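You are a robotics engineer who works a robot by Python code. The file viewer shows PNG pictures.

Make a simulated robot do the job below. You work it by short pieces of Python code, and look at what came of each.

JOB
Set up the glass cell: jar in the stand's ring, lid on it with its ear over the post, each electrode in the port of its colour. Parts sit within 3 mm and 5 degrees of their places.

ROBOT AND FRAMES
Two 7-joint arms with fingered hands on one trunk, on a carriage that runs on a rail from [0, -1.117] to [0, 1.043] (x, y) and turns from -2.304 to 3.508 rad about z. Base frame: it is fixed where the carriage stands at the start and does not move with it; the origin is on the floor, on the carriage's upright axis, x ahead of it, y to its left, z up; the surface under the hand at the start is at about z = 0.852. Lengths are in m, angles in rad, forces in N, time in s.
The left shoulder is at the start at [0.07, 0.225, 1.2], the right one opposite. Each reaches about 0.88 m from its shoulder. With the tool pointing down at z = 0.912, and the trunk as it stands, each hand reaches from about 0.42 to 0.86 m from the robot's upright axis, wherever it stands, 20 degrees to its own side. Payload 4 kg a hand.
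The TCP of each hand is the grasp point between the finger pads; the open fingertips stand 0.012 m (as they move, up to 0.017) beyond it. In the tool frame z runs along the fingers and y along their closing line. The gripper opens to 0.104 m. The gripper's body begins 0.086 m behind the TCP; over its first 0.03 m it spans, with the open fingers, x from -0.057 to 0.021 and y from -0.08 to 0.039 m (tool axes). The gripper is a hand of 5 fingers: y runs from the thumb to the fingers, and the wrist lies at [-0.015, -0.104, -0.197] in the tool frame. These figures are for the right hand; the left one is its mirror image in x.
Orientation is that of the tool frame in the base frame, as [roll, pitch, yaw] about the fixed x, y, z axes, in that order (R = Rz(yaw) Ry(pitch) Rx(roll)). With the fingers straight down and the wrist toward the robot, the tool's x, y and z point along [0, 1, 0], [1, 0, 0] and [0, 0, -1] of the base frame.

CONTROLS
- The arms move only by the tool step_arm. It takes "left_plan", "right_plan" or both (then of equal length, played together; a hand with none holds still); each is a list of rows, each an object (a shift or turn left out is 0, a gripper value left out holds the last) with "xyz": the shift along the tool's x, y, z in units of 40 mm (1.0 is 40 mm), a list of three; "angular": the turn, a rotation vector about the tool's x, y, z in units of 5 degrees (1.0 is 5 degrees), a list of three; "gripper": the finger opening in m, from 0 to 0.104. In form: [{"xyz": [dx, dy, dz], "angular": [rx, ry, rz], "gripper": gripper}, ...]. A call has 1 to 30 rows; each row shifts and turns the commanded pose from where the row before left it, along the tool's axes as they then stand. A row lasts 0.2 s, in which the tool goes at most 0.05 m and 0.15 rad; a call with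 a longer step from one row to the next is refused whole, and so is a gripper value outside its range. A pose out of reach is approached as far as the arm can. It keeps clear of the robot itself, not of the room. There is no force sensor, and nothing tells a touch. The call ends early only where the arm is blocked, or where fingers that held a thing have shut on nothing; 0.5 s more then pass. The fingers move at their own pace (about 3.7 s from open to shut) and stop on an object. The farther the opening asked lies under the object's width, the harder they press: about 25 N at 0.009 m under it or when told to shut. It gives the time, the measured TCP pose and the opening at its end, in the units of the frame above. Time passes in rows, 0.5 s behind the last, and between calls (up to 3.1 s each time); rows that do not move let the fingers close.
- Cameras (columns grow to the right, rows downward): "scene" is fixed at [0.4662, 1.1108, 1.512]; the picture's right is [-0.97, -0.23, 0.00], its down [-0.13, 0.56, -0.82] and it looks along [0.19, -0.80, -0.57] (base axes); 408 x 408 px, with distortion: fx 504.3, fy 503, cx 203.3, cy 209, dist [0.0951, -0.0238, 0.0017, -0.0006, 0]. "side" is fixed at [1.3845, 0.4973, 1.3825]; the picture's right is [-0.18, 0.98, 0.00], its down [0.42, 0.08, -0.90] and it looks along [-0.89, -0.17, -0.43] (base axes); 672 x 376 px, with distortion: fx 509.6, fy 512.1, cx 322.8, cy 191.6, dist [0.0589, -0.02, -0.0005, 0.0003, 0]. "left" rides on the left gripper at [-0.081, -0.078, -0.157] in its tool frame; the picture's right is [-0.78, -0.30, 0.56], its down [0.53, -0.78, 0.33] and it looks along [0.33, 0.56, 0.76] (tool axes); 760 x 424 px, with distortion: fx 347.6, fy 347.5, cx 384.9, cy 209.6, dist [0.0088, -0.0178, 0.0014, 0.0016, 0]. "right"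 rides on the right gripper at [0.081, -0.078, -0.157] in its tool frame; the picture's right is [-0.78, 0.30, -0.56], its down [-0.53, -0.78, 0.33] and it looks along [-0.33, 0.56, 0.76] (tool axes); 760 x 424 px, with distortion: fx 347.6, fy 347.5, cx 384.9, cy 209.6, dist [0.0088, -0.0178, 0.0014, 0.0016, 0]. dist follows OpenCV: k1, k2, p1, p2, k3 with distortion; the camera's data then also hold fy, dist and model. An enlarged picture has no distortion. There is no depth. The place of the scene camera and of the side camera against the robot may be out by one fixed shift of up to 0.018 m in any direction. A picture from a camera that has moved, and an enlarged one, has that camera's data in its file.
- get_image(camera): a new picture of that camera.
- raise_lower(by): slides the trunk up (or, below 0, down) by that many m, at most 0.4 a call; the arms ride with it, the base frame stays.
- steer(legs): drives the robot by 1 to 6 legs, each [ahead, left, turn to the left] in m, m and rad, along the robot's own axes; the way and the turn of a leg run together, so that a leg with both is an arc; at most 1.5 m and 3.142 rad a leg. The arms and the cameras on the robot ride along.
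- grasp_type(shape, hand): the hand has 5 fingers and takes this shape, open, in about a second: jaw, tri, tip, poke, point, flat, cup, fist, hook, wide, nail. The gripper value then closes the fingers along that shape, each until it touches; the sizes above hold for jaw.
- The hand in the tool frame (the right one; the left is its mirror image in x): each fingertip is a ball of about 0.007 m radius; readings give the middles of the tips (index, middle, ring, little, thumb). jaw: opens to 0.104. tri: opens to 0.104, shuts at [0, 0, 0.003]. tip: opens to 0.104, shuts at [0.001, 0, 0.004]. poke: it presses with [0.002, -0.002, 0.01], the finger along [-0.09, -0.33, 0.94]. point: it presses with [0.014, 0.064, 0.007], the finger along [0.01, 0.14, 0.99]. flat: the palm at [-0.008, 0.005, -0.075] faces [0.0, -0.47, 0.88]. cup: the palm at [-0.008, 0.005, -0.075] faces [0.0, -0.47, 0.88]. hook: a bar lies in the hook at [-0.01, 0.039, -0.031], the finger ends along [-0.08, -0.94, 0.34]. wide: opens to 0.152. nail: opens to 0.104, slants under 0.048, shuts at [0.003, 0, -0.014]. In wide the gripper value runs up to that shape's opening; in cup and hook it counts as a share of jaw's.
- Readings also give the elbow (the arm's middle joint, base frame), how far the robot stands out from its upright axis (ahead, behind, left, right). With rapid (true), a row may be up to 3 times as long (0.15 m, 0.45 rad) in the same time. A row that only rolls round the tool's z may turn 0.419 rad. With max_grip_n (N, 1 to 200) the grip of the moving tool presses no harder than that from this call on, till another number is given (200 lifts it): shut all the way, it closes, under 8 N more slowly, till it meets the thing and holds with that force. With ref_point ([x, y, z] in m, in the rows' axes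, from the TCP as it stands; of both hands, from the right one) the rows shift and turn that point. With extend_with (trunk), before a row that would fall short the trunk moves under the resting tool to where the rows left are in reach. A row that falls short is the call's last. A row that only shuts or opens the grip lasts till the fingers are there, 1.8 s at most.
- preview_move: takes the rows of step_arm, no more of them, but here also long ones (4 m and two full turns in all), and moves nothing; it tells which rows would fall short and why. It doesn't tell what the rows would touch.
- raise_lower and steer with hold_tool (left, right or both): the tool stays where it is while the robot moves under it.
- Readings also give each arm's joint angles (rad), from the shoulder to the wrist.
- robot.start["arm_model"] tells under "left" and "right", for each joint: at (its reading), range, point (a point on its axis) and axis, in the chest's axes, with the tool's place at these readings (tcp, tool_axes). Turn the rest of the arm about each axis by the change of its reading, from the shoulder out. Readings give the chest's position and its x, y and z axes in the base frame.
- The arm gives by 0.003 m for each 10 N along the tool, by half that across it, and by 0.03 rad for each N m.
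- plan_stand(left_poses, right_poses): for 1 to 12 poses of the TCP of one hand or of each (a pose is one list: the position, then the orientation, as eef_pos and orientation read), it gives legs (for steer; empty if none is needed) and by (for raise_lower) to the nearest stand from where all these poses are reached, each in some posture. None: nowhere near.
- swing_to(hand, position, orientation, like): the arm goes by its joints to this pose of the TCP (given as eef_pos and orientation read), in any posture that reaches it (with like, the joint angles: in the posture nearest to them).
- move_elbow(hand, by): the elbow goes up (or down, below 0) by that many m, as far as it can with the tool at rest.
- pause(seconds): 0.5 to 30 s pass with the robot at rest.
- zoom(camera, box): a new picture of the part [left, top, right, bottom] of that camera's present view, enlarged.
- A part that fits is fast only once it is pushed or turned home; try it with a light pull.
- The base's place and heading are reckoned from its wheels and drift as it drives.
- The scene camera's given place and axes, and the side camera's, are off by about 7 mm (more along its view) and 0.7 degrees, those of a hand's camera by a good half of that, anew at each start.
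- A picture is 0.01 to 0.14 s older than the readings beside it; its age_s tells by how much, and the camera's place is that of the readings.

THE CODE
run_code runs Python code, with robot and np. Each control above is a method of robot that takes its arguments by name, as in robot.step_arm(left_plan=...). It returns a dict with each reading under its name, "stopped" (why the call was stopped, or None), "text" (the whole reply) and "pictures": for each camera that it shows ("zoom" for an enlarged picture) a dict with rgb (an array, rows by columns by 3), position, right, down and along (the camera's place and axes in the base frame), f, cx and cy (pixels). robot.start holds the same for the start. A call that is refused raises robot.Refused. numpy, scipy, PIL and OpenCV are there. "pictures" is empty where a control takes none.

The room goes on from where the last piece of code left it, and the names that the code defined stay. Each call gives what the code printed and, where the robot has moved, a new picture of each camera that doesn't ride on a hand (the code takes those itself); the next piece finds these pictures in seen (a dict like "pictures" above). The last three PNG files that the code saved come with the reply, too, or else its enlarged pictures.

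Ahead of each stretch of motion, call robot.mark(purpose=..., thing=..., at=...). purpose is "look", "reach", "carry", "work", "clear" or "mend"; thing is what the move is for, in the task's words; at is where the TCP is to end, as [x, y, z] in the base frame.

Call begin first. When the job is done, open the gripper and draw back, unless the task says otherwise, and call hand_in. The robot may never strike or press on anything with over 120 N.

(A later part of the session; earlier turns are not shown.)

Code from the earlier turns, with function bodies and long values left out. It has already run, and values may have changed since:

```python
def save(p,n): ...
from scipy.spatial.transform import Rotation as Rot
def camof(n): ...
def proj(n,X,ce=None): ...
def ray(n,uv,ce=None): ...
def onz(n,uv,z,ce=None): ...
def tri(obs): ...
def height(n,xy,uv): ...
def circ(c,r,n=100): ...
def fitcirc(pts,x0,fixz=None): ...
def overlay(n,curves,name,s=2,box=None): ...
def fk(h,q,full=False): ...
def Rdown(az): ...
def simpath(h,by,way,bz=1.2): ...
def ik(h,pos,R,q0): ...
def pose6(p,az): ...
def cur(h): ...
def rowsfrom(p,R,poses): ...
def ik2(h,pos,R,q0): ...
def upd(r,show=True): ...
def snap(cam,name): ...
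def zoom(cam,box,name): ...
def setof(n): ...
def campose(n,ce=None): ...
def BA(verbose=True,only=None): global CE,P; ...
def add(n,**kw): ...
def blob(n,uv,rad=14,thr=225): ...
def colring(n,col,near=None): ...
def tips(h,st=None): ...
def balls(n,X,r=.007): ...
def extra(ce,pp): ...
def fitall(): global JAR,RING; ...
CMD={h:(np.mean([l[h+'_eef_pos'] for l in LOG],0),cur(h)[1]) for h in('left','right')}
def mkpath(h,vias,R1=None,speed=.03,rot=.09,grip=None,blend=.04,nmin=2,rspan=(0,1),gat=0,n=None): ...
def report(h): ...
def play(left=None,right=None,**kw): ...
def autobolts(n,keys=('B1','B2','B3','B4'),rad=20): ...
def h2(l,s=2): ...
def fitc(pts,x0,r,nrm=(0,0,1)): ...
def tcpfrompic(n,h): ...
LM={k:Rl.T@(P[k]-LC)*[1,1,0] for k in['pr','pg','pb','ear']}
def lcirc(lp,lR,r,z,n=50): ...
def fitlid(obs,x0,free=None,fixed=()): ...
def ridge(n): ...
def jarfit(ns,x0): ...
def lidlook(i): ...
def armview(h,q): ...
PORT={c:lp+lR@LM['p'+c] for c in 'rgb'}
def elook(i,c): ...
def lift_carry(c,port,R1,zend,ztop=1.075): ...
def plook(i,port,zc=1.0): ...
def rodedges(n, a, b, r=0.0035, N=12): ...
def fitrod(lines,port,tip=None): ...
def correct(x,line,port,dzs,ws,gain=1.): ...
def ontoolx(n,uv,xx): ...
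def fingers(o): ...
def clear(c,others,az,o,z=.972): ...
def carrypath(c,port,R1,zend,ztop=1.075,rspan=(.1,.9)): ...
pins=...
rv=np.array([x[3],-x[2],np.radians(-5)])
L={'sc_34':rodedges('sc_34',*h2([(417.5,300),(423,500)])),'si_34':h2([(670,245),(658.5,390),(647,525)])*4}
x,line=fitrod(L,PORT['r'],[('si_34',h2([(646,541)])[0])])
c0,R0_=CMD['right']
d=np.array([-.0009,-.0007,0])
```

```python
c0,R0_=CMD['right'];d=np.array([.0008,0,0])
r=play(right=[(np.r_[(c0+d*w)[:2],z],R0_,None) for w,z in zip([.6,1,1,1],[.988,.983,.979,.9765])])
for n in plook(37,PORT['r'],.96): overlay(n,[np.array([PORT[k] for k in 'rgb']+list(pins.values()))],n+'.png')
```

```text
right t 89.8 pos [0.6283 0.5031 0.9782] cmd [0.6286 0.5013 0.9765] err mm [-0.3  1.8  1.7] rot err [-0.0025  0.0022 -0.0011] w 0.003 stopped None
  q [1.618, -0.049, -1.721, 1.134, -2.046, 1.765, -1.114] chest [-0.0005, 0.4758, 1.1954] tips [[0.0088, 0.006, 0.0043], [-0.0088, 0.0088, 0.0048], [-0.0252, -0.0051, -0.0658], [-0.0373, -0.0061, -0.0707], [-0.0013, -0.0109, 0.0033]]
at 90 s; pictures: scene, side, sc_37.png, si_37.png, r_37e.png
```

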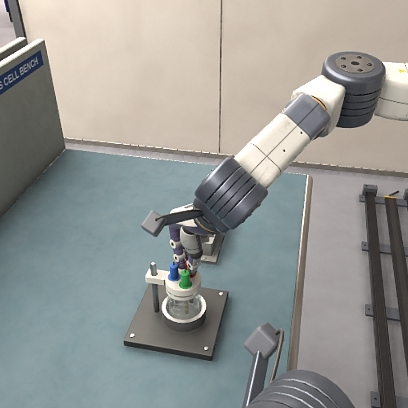

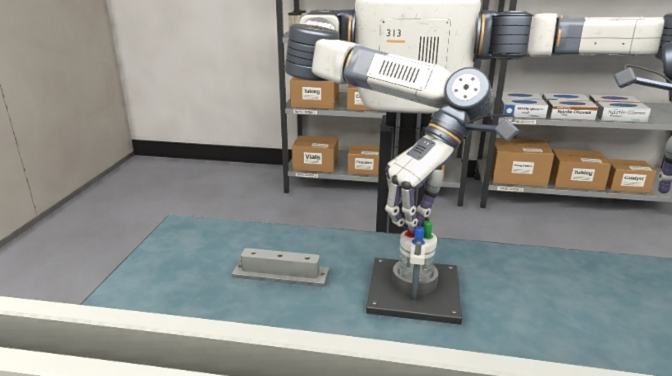

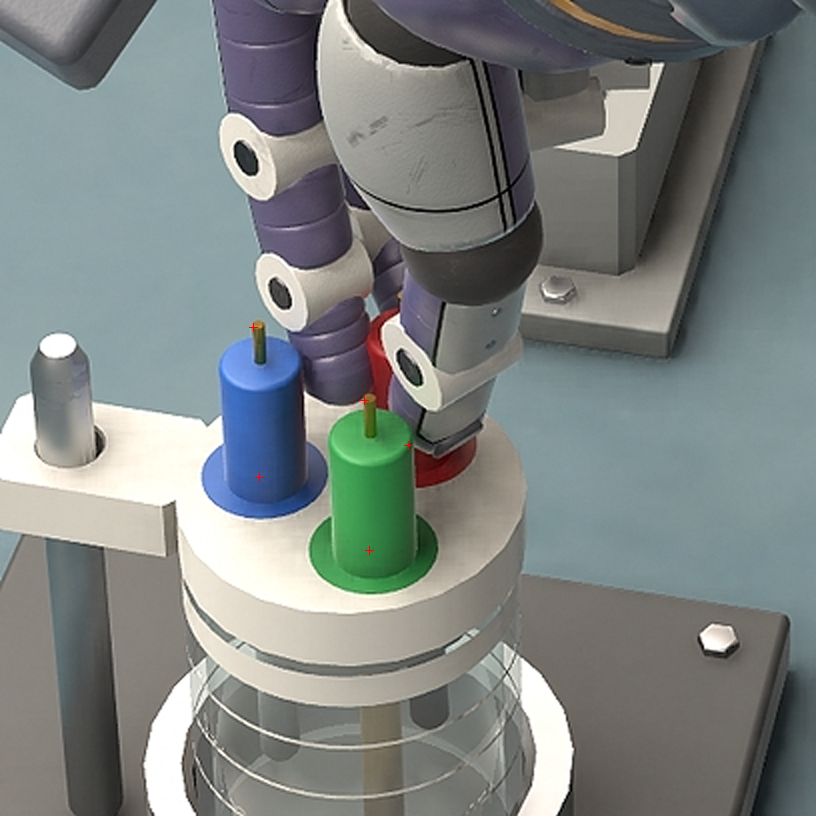

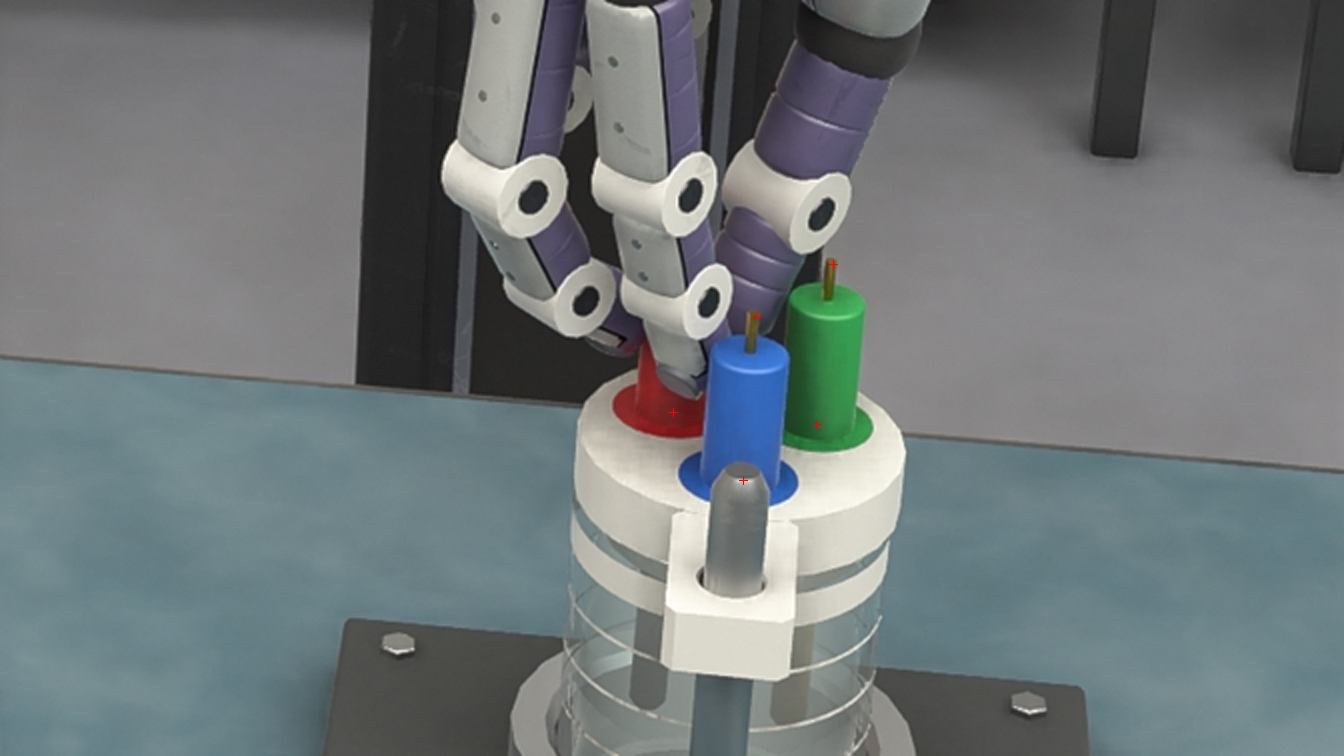

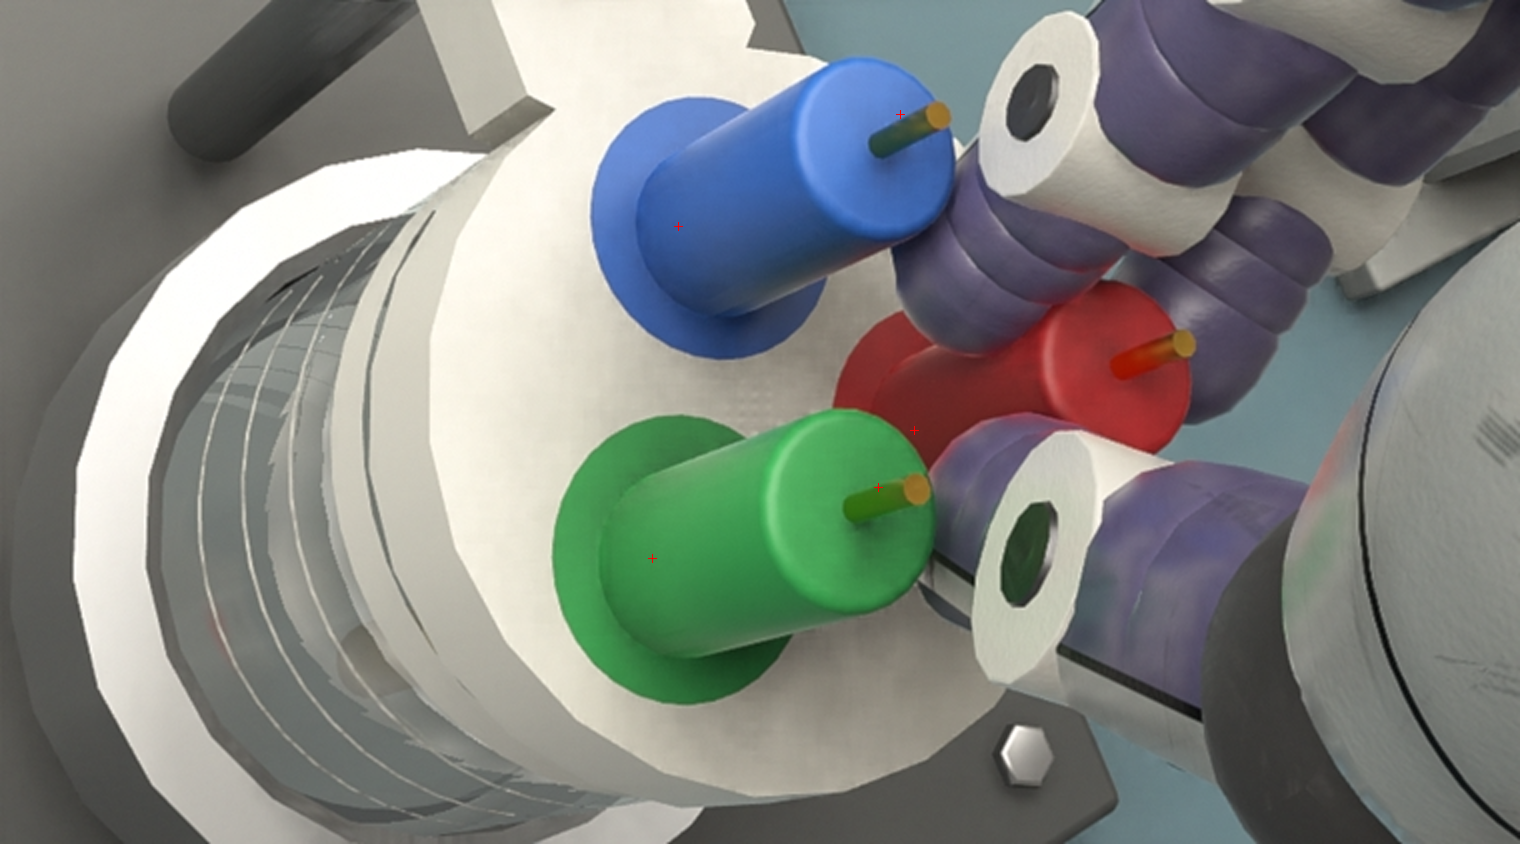

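```python
c0,R0_=CMD['right']
robot.mark(purpose='clear',thing='red electrode',at=[.55,.28,1.08])
r=play(right=[(c0,R0_,.02)])
c=c0-R0_[:,0]*.0015
ps=[(c+[0,0,.003],R0_,None),(c+[0,0,.010],R0_,None),(c+[0,0,.022],R0_,None)]
keep=CMD['right'];CMD['right']=(ps[-1][0],R0_)
ps+=mkpath('right',[[c[0],c[1],1.06],[.55,.28,1.08]],Rdown(-10),speed=.036,rspan=(.15,1),blend=.035);CMD['right']=keep
r=play(right=ps)
zoom('scene',[140,248,224,332],'sc_38');zoom('side',[380,212,460,298],'si_38')
for n in['sc_38','si_38']: overlay(n,[np.array([np.r_[RING[:2],.9864]+LM['p'+k] for k in 'rgb']),circ([*RING[:2],.9526],.0295,40)],n+'.png',3 if n[:2]=='sc' else 2)
print(RING,jarfit(['sc_38','si_38'],[.6350,.5127,.9197,.029,.012]))
```

```text
right t 91.1 pos [0.6282 0.5033 0.9777] cmd [0.6286 0.5013 0.9765] err mm [-0.4  2.   1.2] rot err [-0.0009  0.0035 -0.0011] w 0.0221 stopped None
  q [1.618, -0.049, -1.721, 1.134, -2.046, 1.765, -1.114] chest [-0.0004, 0.4758, 1.1953] tips [[0.0082, 0.0175, 0.0044], [-0.0091, 0.0177, 0.004], [-0.0247, -0.0073, -0.057], [-0.0371, -0.0075, -0.0628], [-0.0001, -0.0178, 0.0022]]
right t 94.7 pos [0.5512 0.2808 1.0799] cmd [0.55 0.28 1.08] err mm [ 1.2  0.8 -0.1] rot err [-0.0006 -0.0035 -0.0033] w 0.0215 stopped None
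  q [1.838, 0.887, -1.637, 2.026, -1.988, 1.464, -1.801] chest [0.0005, 0.4754, 1.1968] tips [[0.0082, 0.0175, 0.0044], [-0.0075, 0.0175, 0.0041], [-0.0252, -0.0071, -0.056], [-0.0362, -0.0079, -0.0619], [-0.0001, -0.0178, 0.0022]]
[0.6355 0.5125 0.8874 0.0381] (array([0.6352, 0.5124, 0.9198, 0.0289, 0.012 ]), np.float64(-89.06439630942869))
at 95 s; pictures: scene, side, sc_38.png, si_38.png
```

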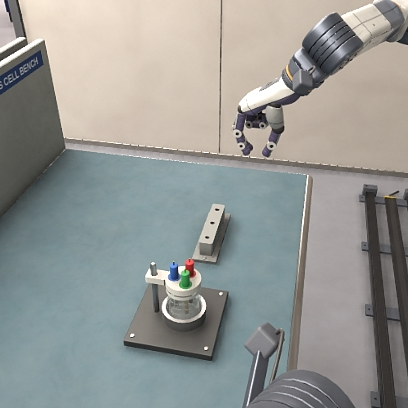

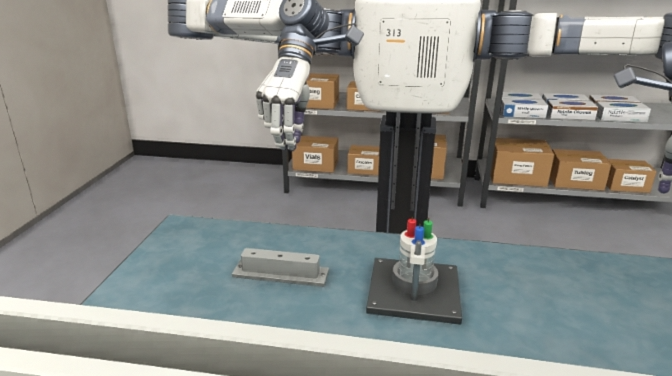

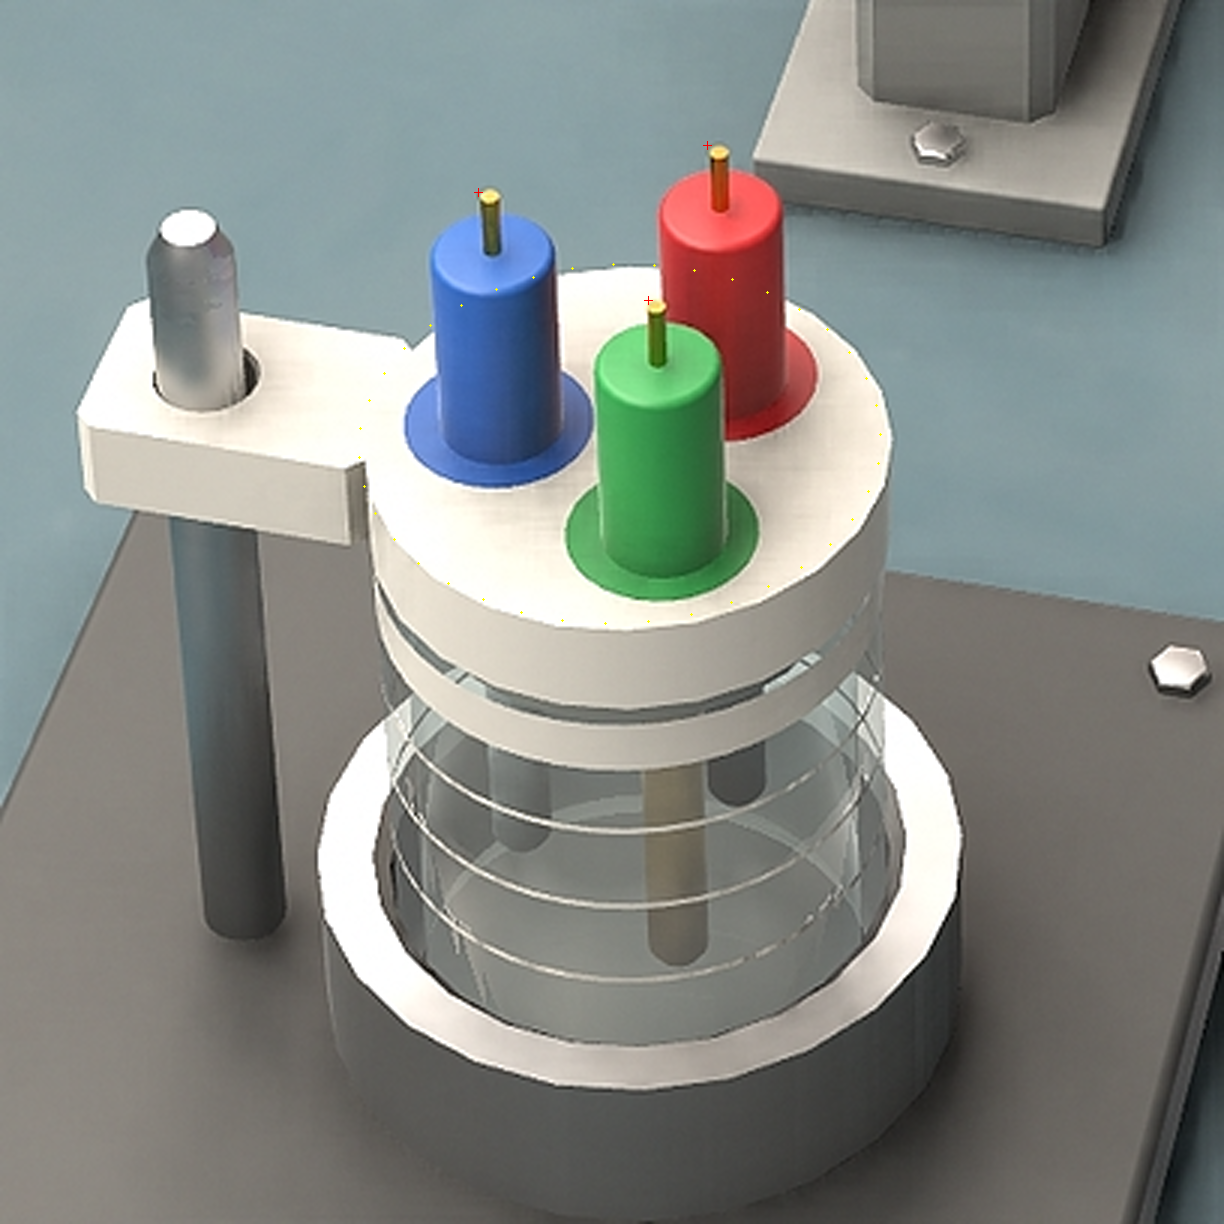

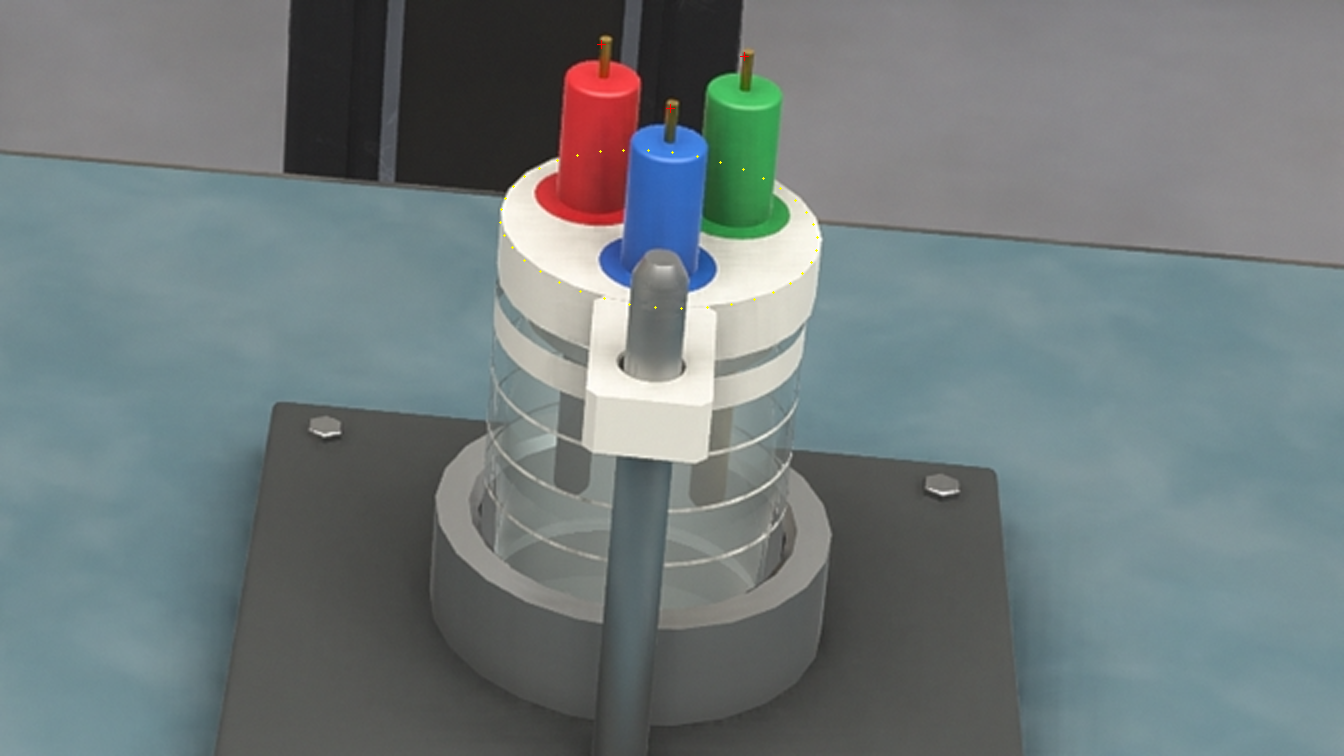

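```python
for k,a,b in[('r',(719.5,151),(606,39)),('g',(656.5,305),(748,52)),('b',(490,195),(672.5,102.5))]:
    X=tri([('sc_38',h2([a],3)[0]),('si_38',h2([b])[0])]);print(k,X,np.round((X-np.r_[RING[:2],.9864]-LM['p'+k])*1e3,1))
```

```text
r [0.6262 0.5002 0.9866] [-1.7  0.9  0.2]
g [0.6267 0.5265 0.9866] [-1.2  0.8  0.2]
b [0.6492 0.5129 0.9867] [-1.5  0.4  0.3]
at 95 s; pictures: none, as the robot has not moved
```

Request:
hand_in()

```text
Handed in.
```

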